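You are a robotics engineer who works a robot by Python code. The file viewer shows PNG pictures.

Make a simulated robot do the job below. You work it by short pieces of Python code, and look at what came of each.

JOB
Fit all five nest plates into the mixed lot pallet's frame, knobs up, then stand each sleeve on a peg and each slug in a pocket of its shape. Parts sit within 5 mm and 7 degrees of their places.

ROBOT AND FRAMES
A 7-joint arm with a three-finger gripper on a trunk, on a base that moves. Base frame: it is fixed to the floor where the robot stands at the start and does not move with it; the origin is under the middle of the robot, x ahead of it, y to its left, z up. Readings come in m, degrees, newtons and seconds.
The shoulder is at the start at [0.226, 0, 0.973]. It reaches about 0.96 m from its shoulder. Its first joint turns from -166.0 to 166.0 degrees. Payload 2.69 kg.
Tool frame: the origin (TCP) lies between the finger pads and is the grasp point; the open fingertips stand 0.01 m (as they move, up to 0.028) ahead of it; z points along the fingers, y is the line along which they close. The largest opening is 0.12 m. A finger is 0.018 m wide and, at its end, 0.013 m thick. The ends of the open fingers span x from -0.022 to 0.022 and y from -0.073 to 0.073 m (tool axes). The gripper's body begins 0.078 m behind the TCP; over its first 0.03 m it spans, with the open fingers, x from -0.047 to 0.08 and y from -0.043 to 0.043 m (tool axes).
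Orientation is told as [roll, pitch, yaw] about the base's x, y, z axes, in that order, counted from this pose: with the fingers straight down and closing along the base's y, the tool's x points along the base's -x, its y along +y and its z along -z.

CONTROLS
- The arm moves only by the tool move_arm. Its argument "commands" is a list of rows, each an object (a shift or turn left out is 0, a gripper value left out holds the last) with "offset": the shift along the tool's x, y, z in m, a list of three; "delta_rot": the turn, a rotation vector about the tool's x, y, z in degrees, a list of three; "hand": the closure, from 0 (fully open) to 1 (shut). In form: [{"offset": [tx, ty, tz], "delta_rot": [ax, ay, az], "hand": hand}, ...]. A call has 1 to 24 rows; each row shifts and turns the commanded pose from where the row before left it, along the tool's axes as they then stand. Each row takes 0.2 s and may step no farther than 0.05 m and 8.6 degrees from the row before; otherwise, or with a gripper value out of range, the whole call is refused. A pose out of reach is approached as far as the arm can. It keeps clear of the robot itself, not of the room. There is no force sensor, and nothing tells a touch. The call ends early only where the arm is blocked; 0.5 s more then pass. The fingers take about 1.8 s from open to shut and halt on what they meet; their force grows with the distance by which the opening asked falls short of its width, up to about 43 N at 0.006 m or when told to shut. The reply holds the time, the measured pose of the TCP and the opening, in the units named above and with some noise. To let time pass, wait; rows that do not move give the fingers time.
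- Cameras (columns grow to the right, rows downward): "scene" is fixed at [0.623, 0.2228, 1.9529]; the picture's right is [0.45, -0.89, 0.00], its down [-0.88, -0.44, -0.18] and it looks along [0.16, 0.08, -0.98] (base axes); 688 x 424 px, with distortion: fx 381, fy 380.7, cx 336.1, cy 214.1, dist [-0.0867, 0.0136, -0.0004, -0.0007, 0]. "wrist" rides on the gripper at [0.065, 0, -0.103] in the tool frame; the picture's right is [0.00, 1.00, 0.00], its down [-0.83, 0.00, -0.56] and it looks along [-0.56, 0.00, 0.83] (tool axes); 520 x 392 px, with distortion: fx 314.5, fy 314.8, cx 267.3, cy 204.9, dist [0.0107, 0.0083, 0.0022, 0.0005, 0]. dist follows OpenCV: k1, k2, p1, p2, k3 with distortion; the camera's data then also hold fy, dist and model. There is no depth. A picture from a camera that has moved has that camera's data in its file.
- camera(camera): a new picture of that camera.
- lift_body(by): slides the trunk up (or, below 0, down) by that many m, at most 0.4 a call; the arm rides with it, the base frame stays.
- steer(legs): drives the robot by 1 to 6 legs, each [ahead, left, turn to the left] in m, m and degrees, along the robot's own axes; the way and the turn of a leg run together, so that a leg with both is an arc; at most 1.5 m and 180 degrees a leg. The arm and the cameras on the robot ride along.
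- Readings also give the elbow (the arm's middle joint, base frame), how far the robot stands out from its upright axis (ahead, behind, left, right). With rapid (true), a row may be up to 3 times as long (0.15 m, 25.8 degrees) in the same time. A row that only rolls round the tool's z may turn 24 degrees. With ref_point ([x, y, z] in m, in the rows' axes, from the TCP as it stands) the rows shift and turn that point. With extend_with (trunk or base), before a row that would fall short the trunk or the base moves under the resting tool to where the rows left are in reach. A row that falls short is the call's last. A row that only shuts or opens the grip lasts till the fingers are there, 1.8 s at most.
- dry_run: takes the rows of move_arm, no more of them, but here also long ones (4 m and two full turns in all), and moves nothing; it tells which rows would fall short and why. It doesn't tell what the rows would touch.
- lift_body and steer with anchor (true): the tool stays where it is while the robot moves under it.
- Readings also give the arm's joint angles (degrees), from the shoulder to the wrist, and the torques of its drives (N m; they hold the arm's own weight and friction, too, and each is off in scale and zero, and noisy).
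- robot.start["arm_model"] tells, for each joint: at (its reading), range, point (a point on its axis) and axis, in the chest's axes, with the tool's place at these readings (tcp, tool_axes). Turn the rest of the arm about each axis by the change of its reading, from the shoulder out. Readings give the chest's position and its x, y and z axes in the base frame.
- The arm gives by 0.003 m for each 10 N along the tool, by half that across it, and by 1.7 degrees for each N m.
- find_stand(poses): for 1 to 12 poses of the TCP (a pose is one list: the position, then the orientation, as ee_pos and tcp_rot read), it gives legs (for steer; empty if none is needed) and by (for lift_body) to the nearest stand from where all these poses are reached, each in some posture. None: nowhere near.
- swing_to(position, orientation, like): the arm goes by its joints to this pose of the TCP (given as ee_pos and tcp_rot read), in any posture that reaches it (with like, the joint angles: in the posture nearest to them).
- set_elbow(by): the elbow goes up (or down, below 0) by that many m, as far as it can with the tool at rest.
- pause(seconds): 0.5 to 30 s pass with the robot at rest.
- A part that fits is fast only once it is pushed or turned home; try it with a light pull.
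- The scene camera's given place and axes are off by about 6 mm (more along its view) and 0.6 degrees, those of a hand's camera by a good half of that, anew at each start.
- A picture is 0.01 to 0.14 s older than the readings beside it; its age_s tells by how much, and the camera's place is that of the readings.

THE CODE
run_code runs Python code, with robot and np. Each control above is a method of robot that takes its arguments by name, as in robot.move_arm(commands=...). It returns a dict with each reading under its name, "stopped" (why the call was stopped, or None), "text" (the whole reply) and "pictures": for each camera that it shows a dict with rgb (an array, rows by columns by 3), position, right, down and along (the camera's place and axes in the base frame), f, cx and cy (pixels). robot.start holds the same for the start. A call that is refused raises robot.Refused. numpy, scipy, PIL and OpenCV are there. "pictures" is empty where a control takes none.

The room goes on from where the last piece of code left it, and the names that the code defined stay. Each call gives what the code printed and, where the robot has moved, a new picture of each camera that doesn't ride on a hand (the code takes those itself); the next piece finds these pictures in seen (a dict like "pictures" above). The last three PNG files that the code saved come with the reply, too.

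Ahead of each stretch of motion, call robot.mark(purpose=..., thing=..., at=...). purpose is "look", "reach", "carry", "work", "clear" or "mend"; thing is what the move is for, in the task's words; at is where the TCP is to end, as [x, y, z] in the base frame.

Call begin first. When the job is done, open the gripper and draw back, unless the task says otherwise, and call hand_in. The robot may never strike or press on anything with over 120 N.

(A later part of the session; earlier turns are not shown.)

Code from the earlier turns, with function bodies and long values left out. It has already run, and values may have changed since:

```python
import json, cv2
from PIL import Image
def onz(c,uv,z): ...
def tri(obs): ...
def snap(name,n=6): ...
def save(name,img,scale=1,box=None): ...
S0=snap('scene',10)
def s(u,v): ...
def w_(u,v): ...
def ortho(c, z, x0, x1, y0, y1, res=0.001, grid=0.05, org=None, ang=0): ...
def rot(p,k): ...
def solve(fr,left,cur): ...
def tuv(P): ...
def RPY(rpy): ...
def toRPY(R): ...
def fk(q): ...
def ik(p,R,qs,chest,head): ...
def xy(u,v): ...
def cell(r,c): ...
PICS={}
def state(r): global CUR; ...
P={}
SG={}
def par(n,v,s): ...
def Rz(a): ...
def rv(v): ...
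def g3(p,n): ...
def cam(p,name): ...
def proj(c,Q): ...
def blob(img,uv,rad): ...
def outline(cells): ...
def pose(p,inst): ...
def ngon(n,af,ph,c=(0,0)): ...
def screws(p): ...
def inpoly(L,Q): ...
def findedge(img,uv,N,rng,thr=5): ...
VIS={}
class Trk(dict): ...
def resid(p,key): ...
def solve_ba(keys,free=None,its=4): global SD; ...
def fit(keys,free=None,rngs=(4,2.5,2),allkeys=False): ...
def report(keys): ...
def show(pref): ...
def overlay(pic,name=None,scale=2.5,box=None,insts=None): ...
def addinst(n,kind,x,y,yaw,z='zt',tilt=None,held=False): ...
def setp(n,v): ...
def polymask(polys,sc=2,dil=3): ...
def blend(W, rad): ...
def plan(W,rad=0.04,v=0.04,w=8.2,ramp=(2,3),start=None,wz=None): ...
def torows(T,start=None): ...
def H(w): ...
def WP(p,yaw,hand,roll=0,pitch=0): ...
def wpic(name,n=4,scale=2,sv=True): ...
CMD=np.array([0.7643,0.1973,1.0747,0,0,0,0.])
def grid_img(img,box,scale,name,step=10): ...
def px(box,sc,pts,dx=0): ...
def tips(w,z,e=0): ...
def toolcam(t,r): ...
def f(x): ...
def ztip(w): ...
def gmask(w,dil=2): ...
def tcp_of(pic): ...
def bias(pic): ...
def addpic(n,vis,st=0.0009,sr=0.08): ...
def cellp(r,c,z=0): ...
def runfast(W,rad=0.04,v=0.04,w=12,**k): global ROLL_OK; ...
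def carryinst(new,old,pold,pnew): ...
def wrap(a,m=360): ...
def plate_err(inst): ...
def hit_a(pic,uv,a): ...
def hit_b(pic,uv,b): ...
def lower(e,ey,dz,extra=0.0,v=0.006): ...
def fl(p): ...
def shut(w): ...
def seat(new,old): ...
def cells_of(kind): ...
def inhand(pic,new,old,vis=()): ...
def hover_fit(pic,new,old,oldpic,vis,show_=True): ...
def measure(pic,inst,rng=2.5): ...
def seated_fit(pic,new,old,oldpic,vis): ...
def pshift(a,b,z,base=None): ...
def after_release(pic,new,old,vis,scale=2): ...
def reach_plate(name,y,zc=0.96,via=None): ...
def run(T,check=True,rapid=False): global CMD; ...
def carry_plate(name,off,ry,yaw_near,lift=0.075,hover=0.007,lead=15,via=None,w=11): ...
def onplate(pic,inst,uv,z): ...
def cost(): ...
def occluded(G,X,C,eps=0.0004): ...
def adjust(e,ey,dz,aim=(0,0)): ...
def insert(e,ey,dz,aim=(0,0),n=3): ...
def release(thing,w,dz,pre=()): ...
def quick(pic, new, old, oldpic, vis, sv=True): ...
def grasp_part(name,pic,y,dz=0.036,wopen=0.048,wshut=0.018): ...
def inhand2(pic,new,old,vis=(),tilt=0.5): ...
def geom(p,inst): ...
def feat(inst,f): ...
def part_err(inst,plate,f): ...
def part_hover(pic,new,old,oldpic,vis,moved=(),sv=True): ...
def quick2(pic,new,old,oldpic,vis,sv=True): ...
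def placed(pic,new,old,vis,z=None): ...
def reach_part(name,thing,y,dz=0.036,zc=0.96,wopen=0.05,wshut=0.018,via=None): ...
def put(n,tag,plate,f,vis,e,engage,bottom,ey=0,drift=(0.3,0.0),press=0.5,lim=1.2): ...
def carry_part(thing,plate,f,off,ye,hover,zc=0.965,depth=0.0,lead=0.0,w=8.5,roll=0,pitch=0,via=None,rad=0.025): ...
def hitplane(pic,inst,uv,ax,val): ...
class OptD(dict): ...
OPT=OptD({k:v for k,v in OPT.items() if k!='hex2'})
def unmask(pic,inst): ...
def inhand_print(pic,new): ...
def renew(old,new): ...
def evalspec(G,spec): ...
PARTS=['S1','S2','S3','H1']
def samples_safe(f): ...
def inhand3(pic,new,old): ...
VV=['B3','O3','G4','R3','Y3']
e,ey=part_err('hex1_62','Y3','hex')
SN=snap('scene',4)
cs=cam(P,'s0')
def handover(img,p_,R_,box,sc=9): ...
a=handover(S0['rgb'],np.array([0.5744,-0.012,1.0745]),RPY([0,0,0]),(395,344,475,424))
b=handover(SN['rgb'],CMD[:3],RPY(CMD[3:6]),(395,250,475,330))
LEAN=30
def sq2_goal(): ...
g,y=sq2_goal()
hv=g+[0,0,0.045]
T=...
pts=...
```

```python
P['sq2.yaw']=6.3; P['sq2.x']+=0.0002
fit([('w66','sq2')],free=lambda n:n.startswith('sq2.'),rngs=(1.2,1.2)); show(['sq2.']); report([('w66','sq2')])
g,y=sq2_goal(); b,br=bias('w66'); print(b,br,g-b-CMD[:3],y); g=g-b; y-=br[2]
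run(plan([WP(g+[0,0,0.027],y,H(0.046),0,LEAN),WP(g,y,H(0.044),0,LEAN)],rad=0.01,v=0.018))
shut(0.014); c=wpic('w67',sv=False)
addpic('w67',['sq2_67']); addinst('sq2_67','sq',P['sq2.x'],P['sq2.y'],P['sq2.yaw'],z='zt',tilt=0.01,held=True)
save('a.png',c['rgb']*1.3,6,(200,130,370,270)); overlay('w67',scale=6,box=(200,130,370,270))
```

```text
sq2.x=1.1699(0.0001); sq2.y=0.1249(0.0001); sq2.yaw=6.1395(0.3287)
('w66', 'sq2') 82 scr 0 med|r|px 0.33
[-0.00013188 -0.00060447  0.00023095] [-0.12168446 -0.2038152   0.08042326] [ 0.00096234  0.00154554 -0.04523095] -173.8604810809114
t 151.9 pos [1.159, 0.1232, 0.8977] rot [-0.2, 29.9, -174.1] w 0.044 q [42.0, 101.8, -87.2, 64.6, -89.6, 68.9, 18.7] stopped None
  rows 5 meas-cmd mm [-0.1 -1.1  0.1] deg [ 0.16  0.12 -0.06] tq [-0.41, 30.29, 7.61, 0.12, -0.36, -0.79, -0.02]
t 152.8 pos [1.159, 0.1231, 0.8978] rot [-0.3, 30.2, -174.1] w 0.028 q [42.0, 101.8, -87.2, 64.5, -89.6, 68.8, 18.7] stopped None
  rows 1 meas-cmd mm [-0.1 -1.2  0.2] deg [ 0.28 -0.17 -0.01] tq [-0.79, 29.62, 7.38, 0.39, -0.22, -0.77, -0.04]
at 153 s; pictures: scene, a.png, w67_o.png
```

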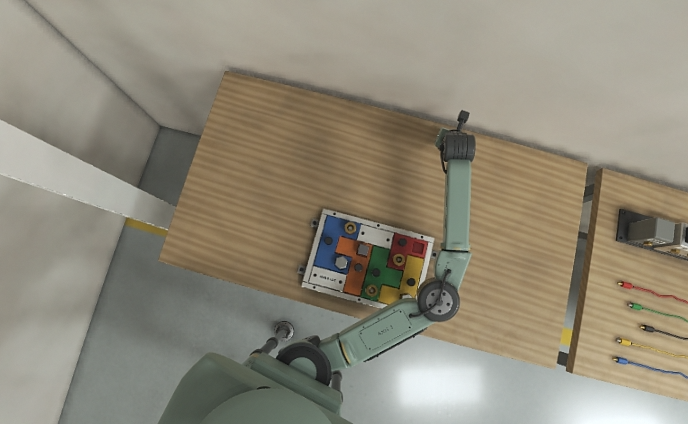

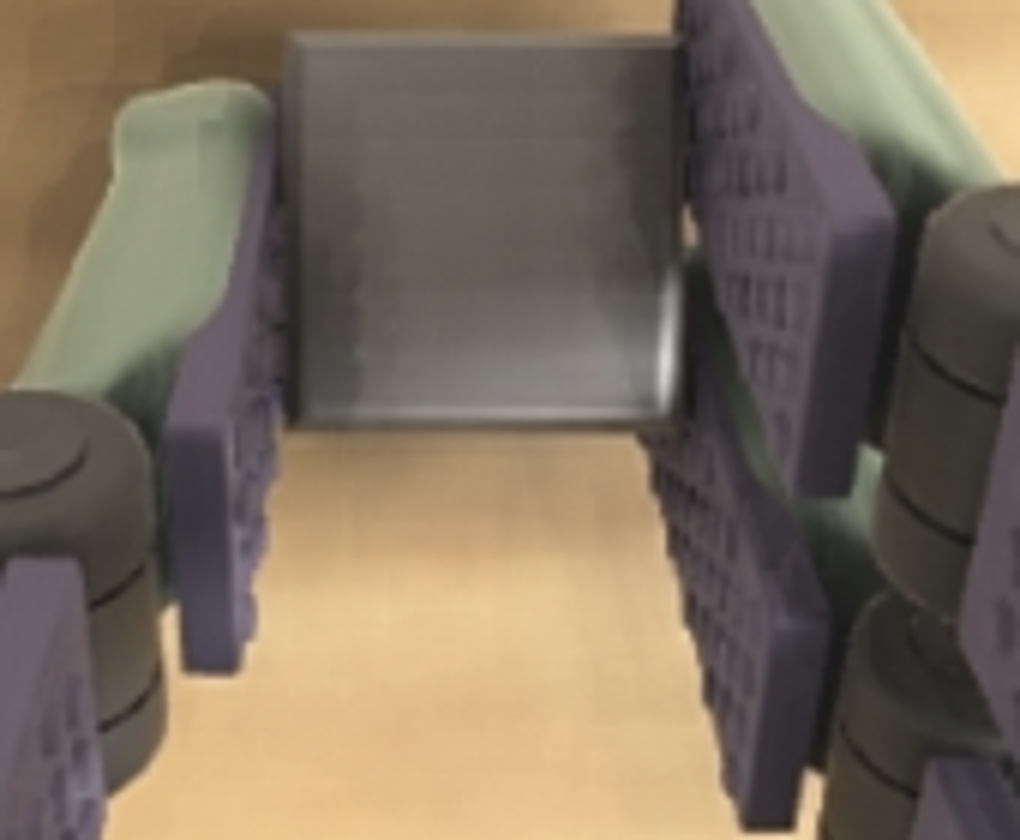

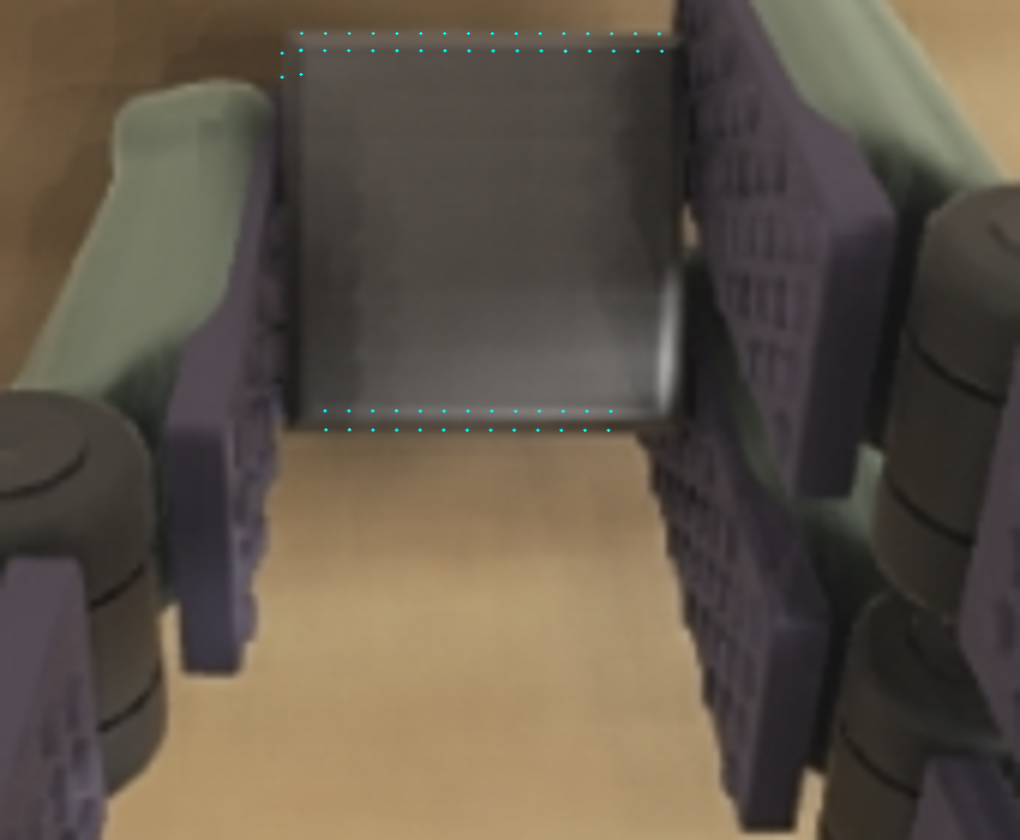

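```python
unmask('w67','sq2_67'); fit([('w67','sq2_67')],free=lambda n:n.startswith(('sq2_67.','w67.t2')),rngs=(1.3,1.3)); report([('w67','sq2_67')])
off,Rr=inhand_print('w67','sq2_67'); ry=P['sq2_67.yaw']-toRPY(tcp_of('w67')[1])[2]; print(bias('w67'),toRPY(tcp_of('w67')[1]))
ye=-168.5+wrap(P['R3.yaw']-ry+168.5,90)+0.1; print(ye)
BIAS=np.array([-0.0002,0.0003,0.0002]); h=CMD[6]; hover=0.0065
tg=feat('R3','sq')+[0,0,hover]-RPY([0,LEAN,ye])@off-BIAS; zc=0.985
robot.mark(purpose='carry',thing='square slug',at=fl(tg-[0,0,hover+0.009]))
T=plan([WP(CMD[:3]+[-0.004,0,0.045],CMD[5],h,0,LEAN),WP([1.0,0.095,zc],-171,h,0,LEAN),WP(np.r_[tg[:2],zc-0.008],ye,h,0,LEAN),WP(tg+[0,0,0.012],ye,h,0,LEAN)],rad=[0.025,0.15,0.025],v=0.042,ramp=(2.5,1.5))
T=np.vstack([T]+[WP(tg+[0,0,d],ye,h,0,LEAN) for d in (0.005,0.0015,0)]); print(np.round(T[:,:3],3).tolist())
run(T)
renew('R3','R4'); VV=['B3','O3','G4','R4','Y3']
part_hover('w68','sq2_68','sq2_67','w67',VV+PARTS,sv=False); e,ey=part_err('sq2_68','R4','sq'); plate_err('R4'); overlay('w68'); overlay('w68','a.png',scale=6,box=(200,110,370,250))
```

```text
('w67', 'sq2_67') 115 scr 0 med|r|px 0.27
in hand mm [-14.78  -0.54  47.22] axis in tool [28.67 -0.25] rel yaw 179.59
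(array([-5.96139968e-05, -1.45596713e-03, -1.99732430e-03]), array([ 0.25243606,  0.00078412, -0.0867262 ])) [  -0.29005218   30.02535798 -174.1727126 ]
-168.08967299873493
[[1.158, 0.124, 0.909], [1.152, 0.124, 0.935], [1.117, 0.117, 0.953], [1.079, 0.11, 0.963], [1.04, 0.103, 0.972], [1.001, 0.096, 0.978], [0.961, 0.089, 0.981], [0.921, 0.082, 0.981], [0.881, 0.075, 0.98], [0.842, 0.069, 0.978], [0.811, 0.063, 0.959], [0.811, 0.063, 0.943], [0.811, 0.063, 0.936], [0.811, 0.063, 0.933], [0.811, 0.063, 0.931]]
t 156.1 pos [0.8097, 0.063, 0.9307] rot [0.0, 30.1, -168.1] w 0.028 q [98.3, 98.8, -65.2, 130.8, -79.5, 75.0, 25.5] stopped None
  rows 15 meas-cmd mm [-1.  -0.4 -0.5] deg [ 0.02 -0.1  -0.01] tq [-0.92, 16.95, 7.59, -1.19, -0.81, -1.16, -0.01]
('w68', 'pal') 136 scr 3 med|r|px 0.40
('w68', 'B3') 0 scr 0 med|r|px -1.00
('w68', 'O3') 17 scr 0 med|r|px 0.39
('w68', 'G4') 3 scr 0 med|r|px 0.32
('w68', 'R4') 29 scr 0 med|r|px 0.16
('w68', 'Y3') 21 scr 0 med|r|px 0.17
('w68', 'S1') 0 scr 0 med|r|px -1.00
('w68', 'S2') 0 scr 0 med|r|px -1.00
('w68', 'S3') 0 scr 0 med|r|px -1.00
('w68', 'H1') 0 scr 0 med|r|px -1.00
('w68', 'Q1') 0 scr 0 med|r|px -1.00
('w68', 'H2') 0 scr 0 med|r|px -1.00
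held resid px med 0.48 p90 2.95 bias [-0.87 -0.93  0.1 ] [-0.19 -0.03  0.03]
sq2_68 offset mm [-1.03 -1.06  6.12] yaw 0.08 tilt [0.02 0.45]
R4 offset in pallet axes mm [ 0.33 -1.03 -8.33] yaw -0.09 tilt [0, 0]
at 156 s; pictures: scene, w68_o.png, a.png
```

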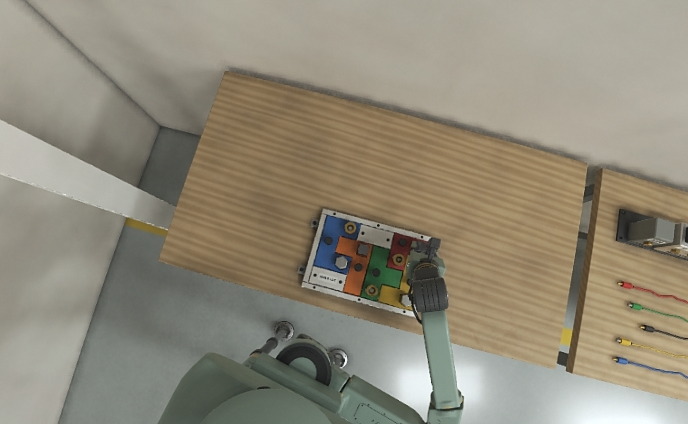

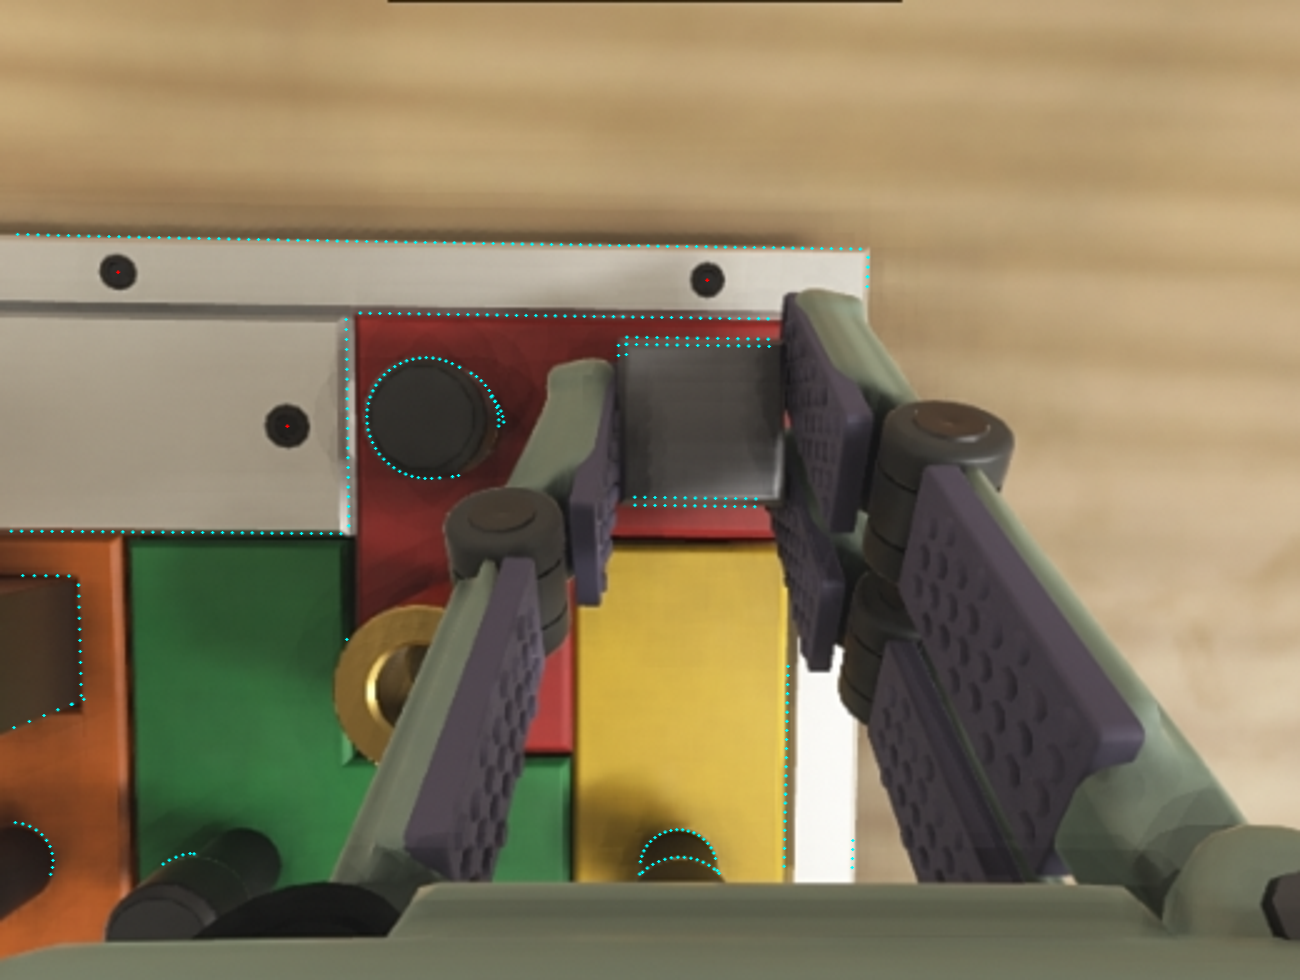

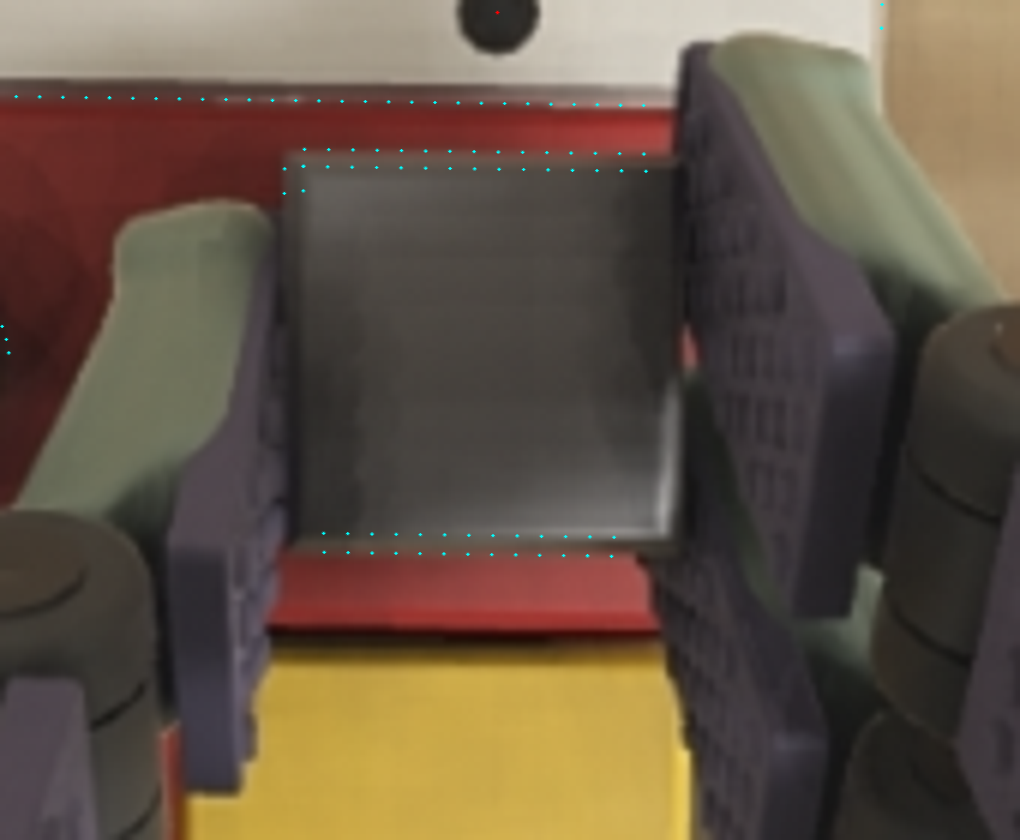

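```python
adjust(e,0,0.0025)
part_hover('w69','sq2_69','sq2_68','w68',VV+PARTS,sv=False); e,ey=part_err('sq2_69','R4','sq'); plate_err('R4');
```

```text
t 157.0 pos [0.8112, 0.0655, 0.9277] rot [0.1, 30.0, -168.2] w 0.028 q [98.0, 98.8, -65.6, 130.9, -79.9, 74.8, 25.8] stopped None
  rows 2 meas-cmd mm [-0.3  0.9 -1. ] deg [-0.08 -0.02 -0.16] tq [-0.23, 16.15, 7.4, -1.07, -0.8, -1.19, -0.04]
('w69', 'pal') 133 scr 3 med|r|px 0.32
('w69', 'B3') 0 scr 0 med|r|px -1.00
('w69', 'O3') 14 scr 0 med|r|px 0.42
('w69', 'G4') 4 scr 0 med|r|px 0.22
('w69', 'R4') 30 scr 0 med|r|px 0.16
('w69', 'Y3') 15 scr 0 med|r|px 0.09
('w69', 'S1') 0 scr 0 med|r|px -1.00
('w69', 'S2') 0 scr 0 med|r|px -1.00
('w69', 'S3') 0 scr 0 med|r|px -1.00
('w69', 'H1') 0 scr 0 med|r|px -1.00
('w69', 'Q1') 0 scr 0 med|r|px -1.00
('w69', 'H2') 0 scr 0 med|r|px -1.00
held resid px med 0.55 p90 2.95 bias [-0.36 -0.83  0.4 ] [-0.2   0.02 -0.01]
sq2_69 offset mm [0.49 0.09 3.86] yaw 0.05 tilt [0.07 0.45]
R4 offset in pallet axes mm [ 0.32 -1.1  -8.34] yaw -0.09 tilt [0, 0]
at 157 s; pictures: scene
```

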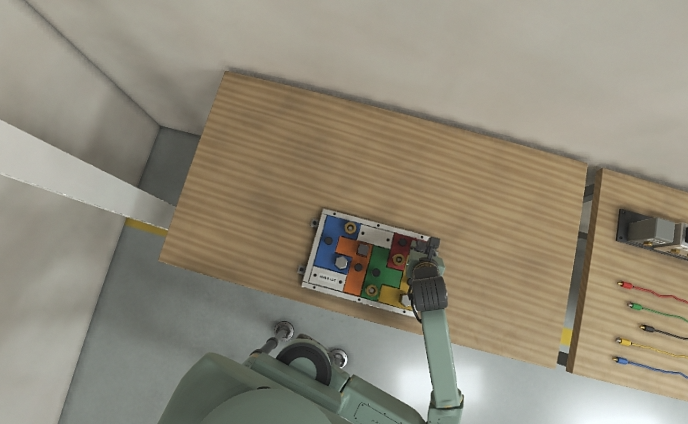

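```python
put(69,'sq2','R4','sq',VV,e,-3.0,-8.2,ey=0,drift=(0.2,0),lim=1.0)
```

```text
t 157.8 pos [0.8111, 0.0651, 0.9208] rot [0.2, 30.1, -168.1] w 0.028 q [98.3, 98.3, -66.4, 131.6, -80.8, 74.4, 26.0] stopped None
  rows 3 meas-cmd mm [-0.1  0.7 -1. ] deg [-0.15 -0.13 -0.11] tq [-0.43, 17.26, 7.73, -1.1, -0.76, -1.14, 0.01]
held resid px med 0.16 p90 1.12 bias change mm [-0.39  0.34  0.3 ] deg [-0.   -0.09 -0.01]
sq2_70 offset mm [-0.04  0.4  -2.68] yaw 0.04 tilt [-0.02  0.47]
t 158.5 pos [0.8107, 0.0643, 0.9164] rot [0.1, 30.2, -168.1] w 0.028 q [98.4, 97.9, -67.1, 132.0, -81.5, 73.9, 26.0] stopped None
  rows 2 meas-cmd mm [-0.5  0.   0.6] deg [-0.04 -0.21 -0.06] tq [-0.15, 16.3, 6.93, -0.73, -0.67, -0.78, -0.05]
held resid px med 0.14 p90 0.87 bias change mm [-0.06  0.04  0.81] deg [ 0.12 -0.02  0.05]
sq2_71 offset mm [-0.04  0.35 -7.88] yaw 0.09 tilt [-0.06  0.36]
at 159 s; pictures: scene, w71.png
```

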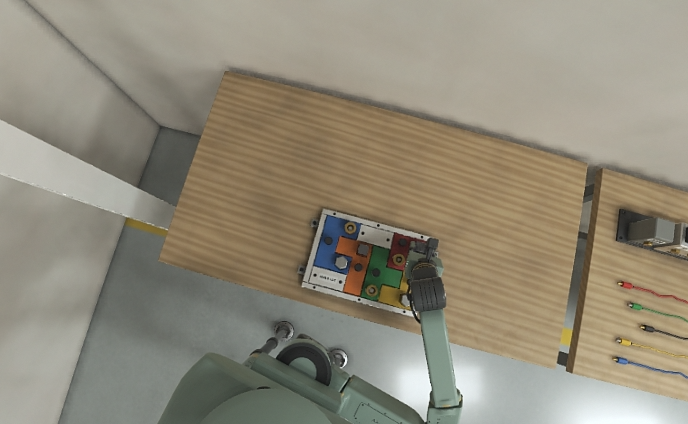

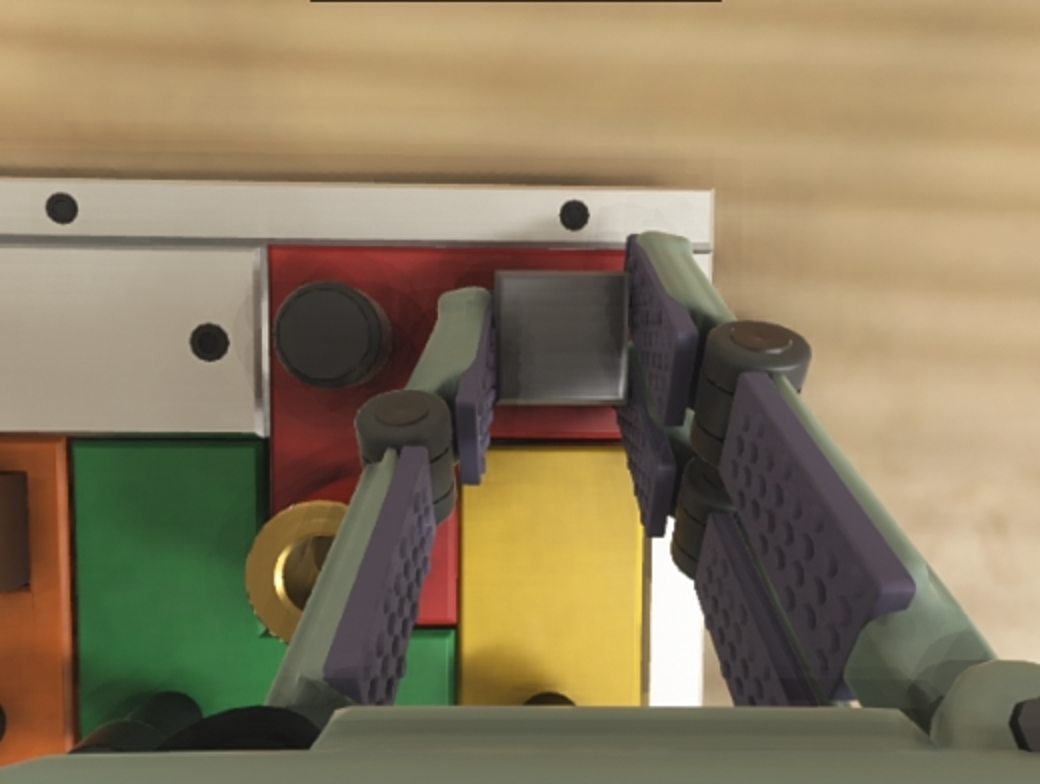

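```python
end=WP([0.84,0.0,1.05],-168,0,0,0)
robot.mark(purpose='clear',thing='square slug',at=fl(end[:3]))
a=CMD.copy(); a[6]=H(0.037); b=a.copy(); b[2]+=0.075
T=np.vstack([a,plan([b,end],start=a,rad=0.02,v=0.03,w=6,ramp=(2,3))]); print(np.round(T[:,[0,1,2,4,6]],3).tolist())
run(T)
c=wpic('w72',sv=True); SF=snap('scene',6); PICS['sF']=SF
save('a.png',SF['rgb'],8,(290,195,445,330))
```

```text
[[0.811, 0.064, 0.916, 30.0, 0.692], [0.811, 0.064, 0.925, 30.0, 0.692], [0.811, 0.064, 0.949, 30.0, 0.692], [0.811, 0.064, 0.977, 29.852, 0.688], [0.816, 0.054, 0.999, 25.443, 0.587], [0.821, 0.043, 1.011, 19.912, 0.459], [0.826, 0.031, 1.022, 14.381, 0.332], [0.832, 0.019, 1.033, 8.85, 0.204], [0.836, 0.009, 1.042, 4.056, 0.094], [0.839, 0.002, 1.048, 1.106, 0.026], [0.84, 0.0, 1.05, 0.0, 0.0]]
t 161.4 pos [0.8402, 0.0015, 1.0508] rot [-0.3, 0.0, -168.0] w 0.1193 q [76.7, 115.7, -67.6, 88.2, -62.9, 110.8, 9.8] stopped None
  rows 11 meas-cmd mm [0.2 1.5 0.8] deg [ 0.29  0.06 -0.  ] tq [-0.18, 21.68, 6.85, -0.63, -0.23, 0.06, 0.02]
at 161 s; pictures: scene, w72.png, a.png
```

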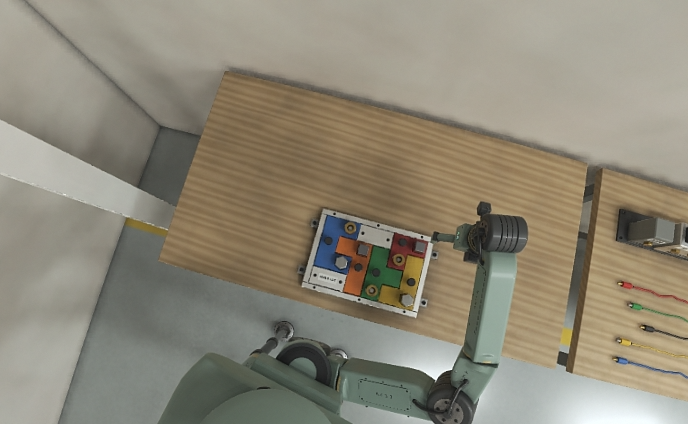

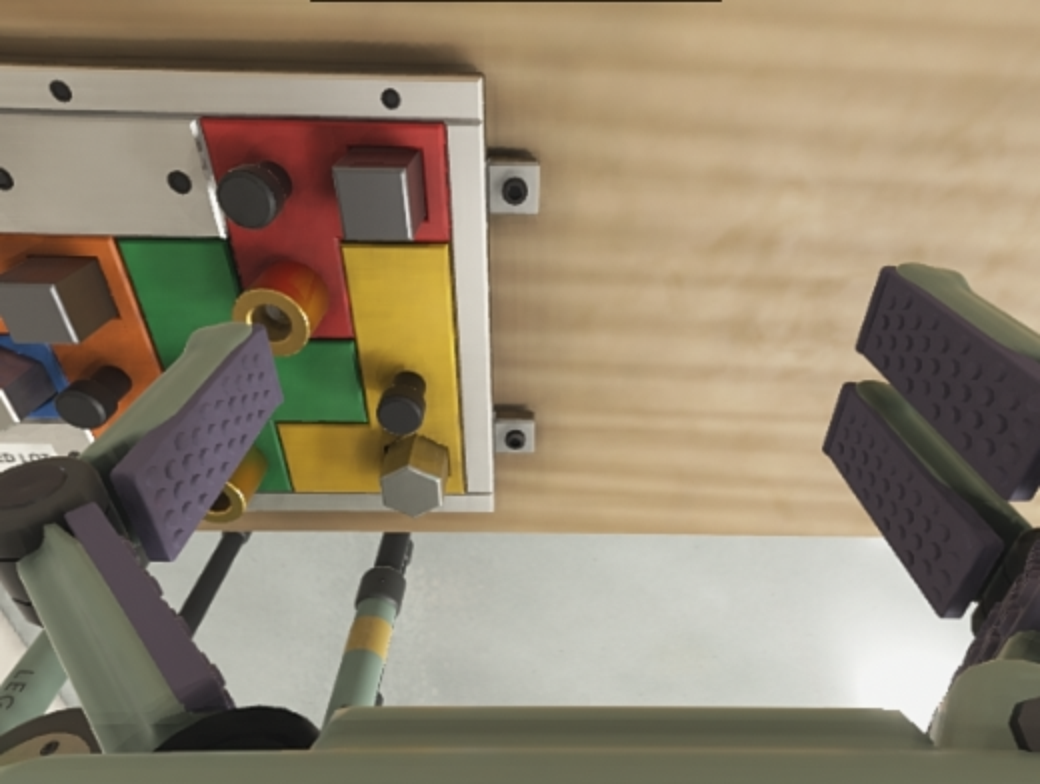

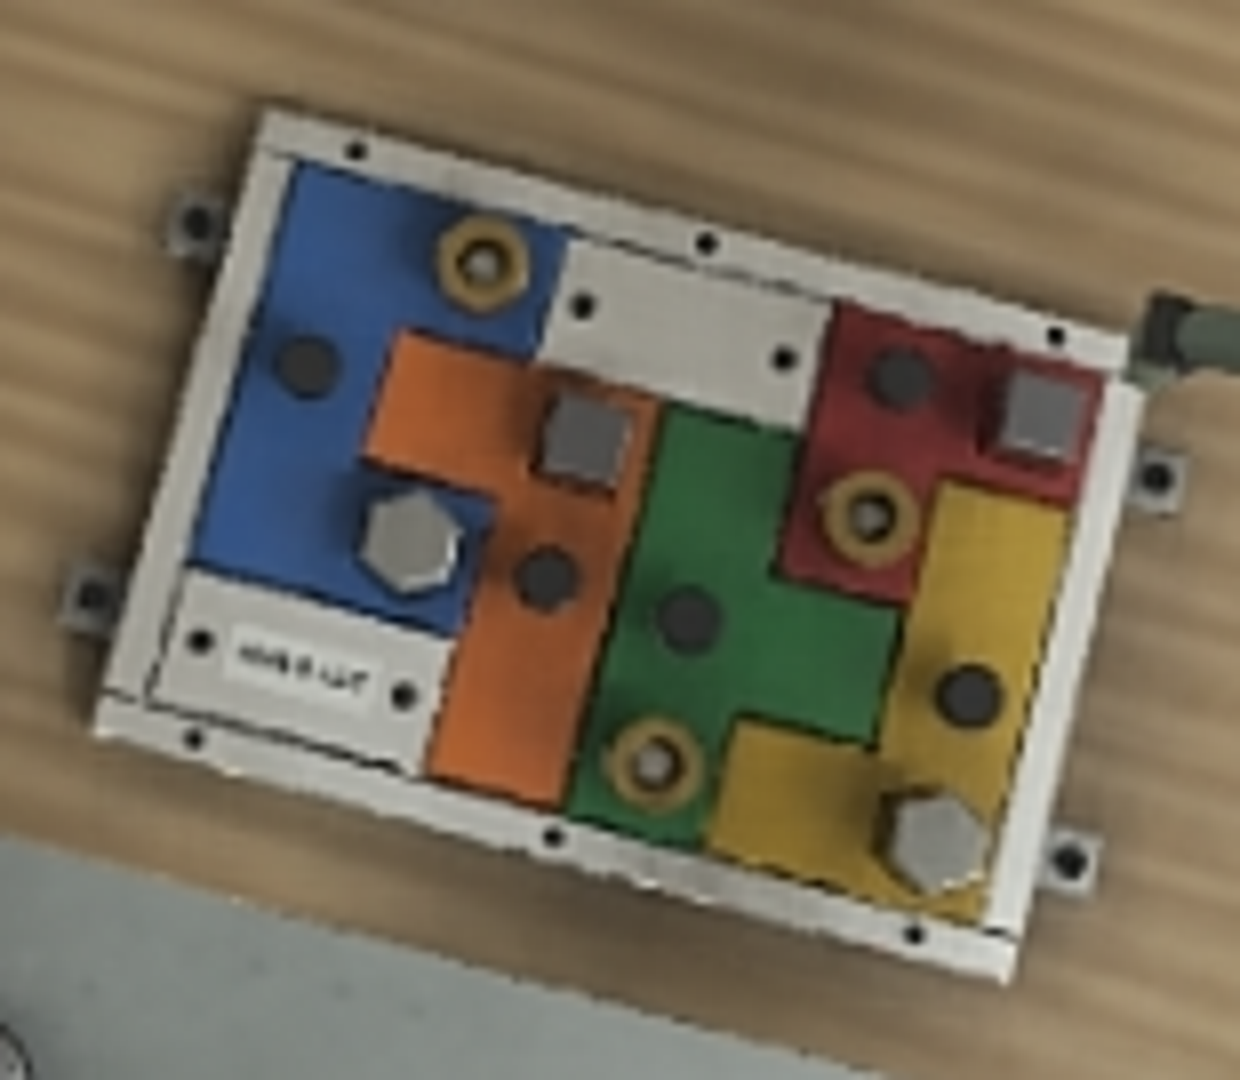

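```python
for q in PARTS: OPT[q]=dict(tags=['none'])
addinst('Q2','sq',P['sq2_71.x'],P['sq2_71.y'],P['sq2_71.yaw'],z=P['sq2_71.z']-0.001,tilt=1.0); SG['Q2.z']=0.003
addpic('w72',['pal','Q2']+VV+PARTS); keys=[('w72',i) for i in ['pal']+VV]
fit(keys,free=lambda n:n.startswith('w72.'),rngs=(4,2)); fit([('w72','Q2')],free=lambda n:n.startswith('Q2.'),rngs=(2,1.3)); report([('w72','Q2')])
for i in VV: plate_err(i)
for a in (('S1','B3','peg'),('S2','R4','peg'),('S3','G4','peg'),('H1','B3','hex'),('H2','Y3','hex'),('Q1','O3','sq'),('Q2','R4','sq')): part_err(*a)
VIS['sF']=VIS['w72']; overlay('w72',scale=4,box=(0,20,290,280)); overlay('sF',scale=8,box=(290,195,445,330))
```

```text
('w72', 'Q2') 54 scr 0 med|r|px 0.15
B3 offset in pallet axes mm [ 0.55 -0.39 -8.34] yaw -0.12 tilt [0, 0]
O3 offset in pallet axes mm [ 1.12  0.56 -8.34] yaw -0.23 tilt [0, 0]
G4 offset in pallet axes mm [ 0.04 -0.58 -8.34] yaw 0.12 tilt [0, 0]
R4 offset in pallet axes mm [ 0.32 -1.1  -8.34] yaw -0.09 tilt [0, 0]
Y3 offset in pallet axes mm [-0.59 -0.19 -8.34] yaw 0.19 tilt [0, 0]
S1 offset mm [ 0.49  0.8  -0.2 ] yaw 0 tilt [0. 0.]
S2 offset mm [-0.34  0.09 -0.21] yaw 0 tilt [0.17 0.09]
S3 offset mm [-0.31 -0.4  -1.47] yaw 0 tilt [0.33 0.  ]
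H1 offset mm [  2.02  -0.18 -10.76] yaw 0.52 tilt [0. 0.]
H2 offset mm [ 0.36 -0.1  -8.74] yaw -0.11 tilt [0. 0.]
Q1 offset mm [ 0.16 -0.49 -9.38] yaw -0.16 tilt [0. 0.]
Q2 offset mm [-0.25  0.68 -7.53] yaw 0.22 tilt [-0.    0.17]
at 161 s; pictures: w72_o.png, sF_o.png
```

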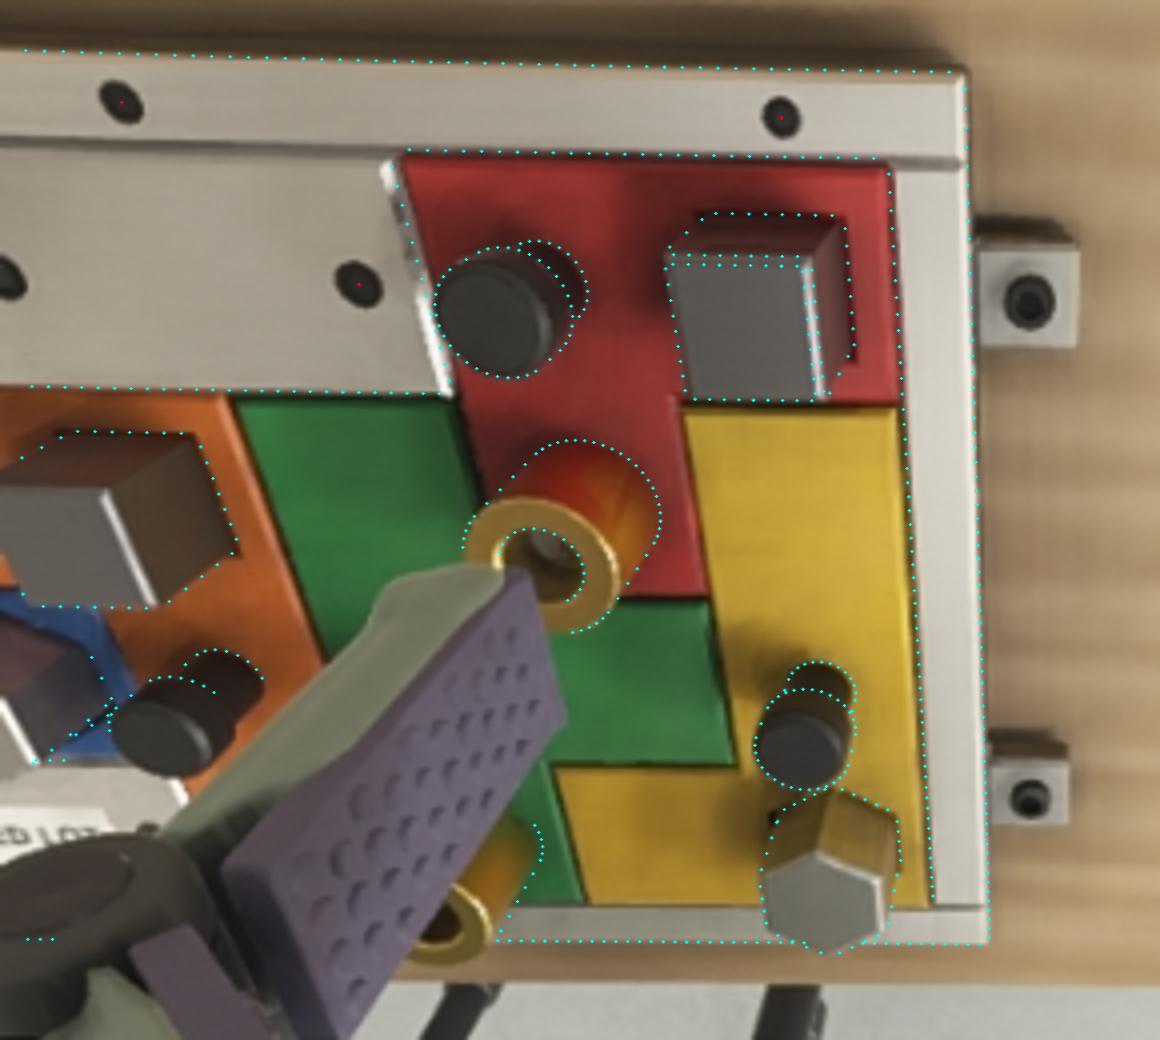

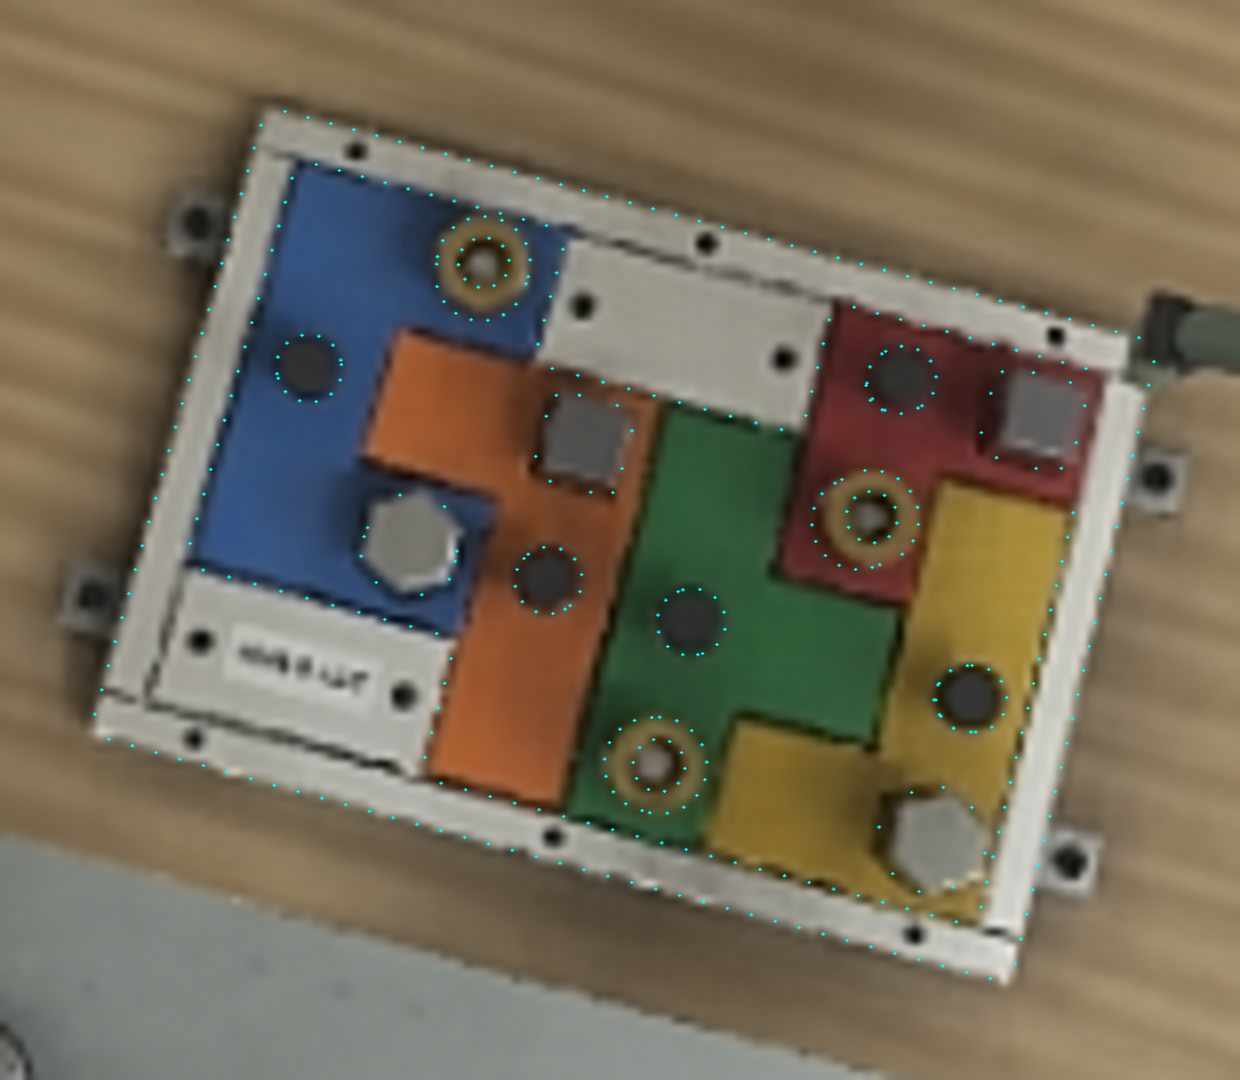

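Request:
hand_in()

```text
Handed in.
```

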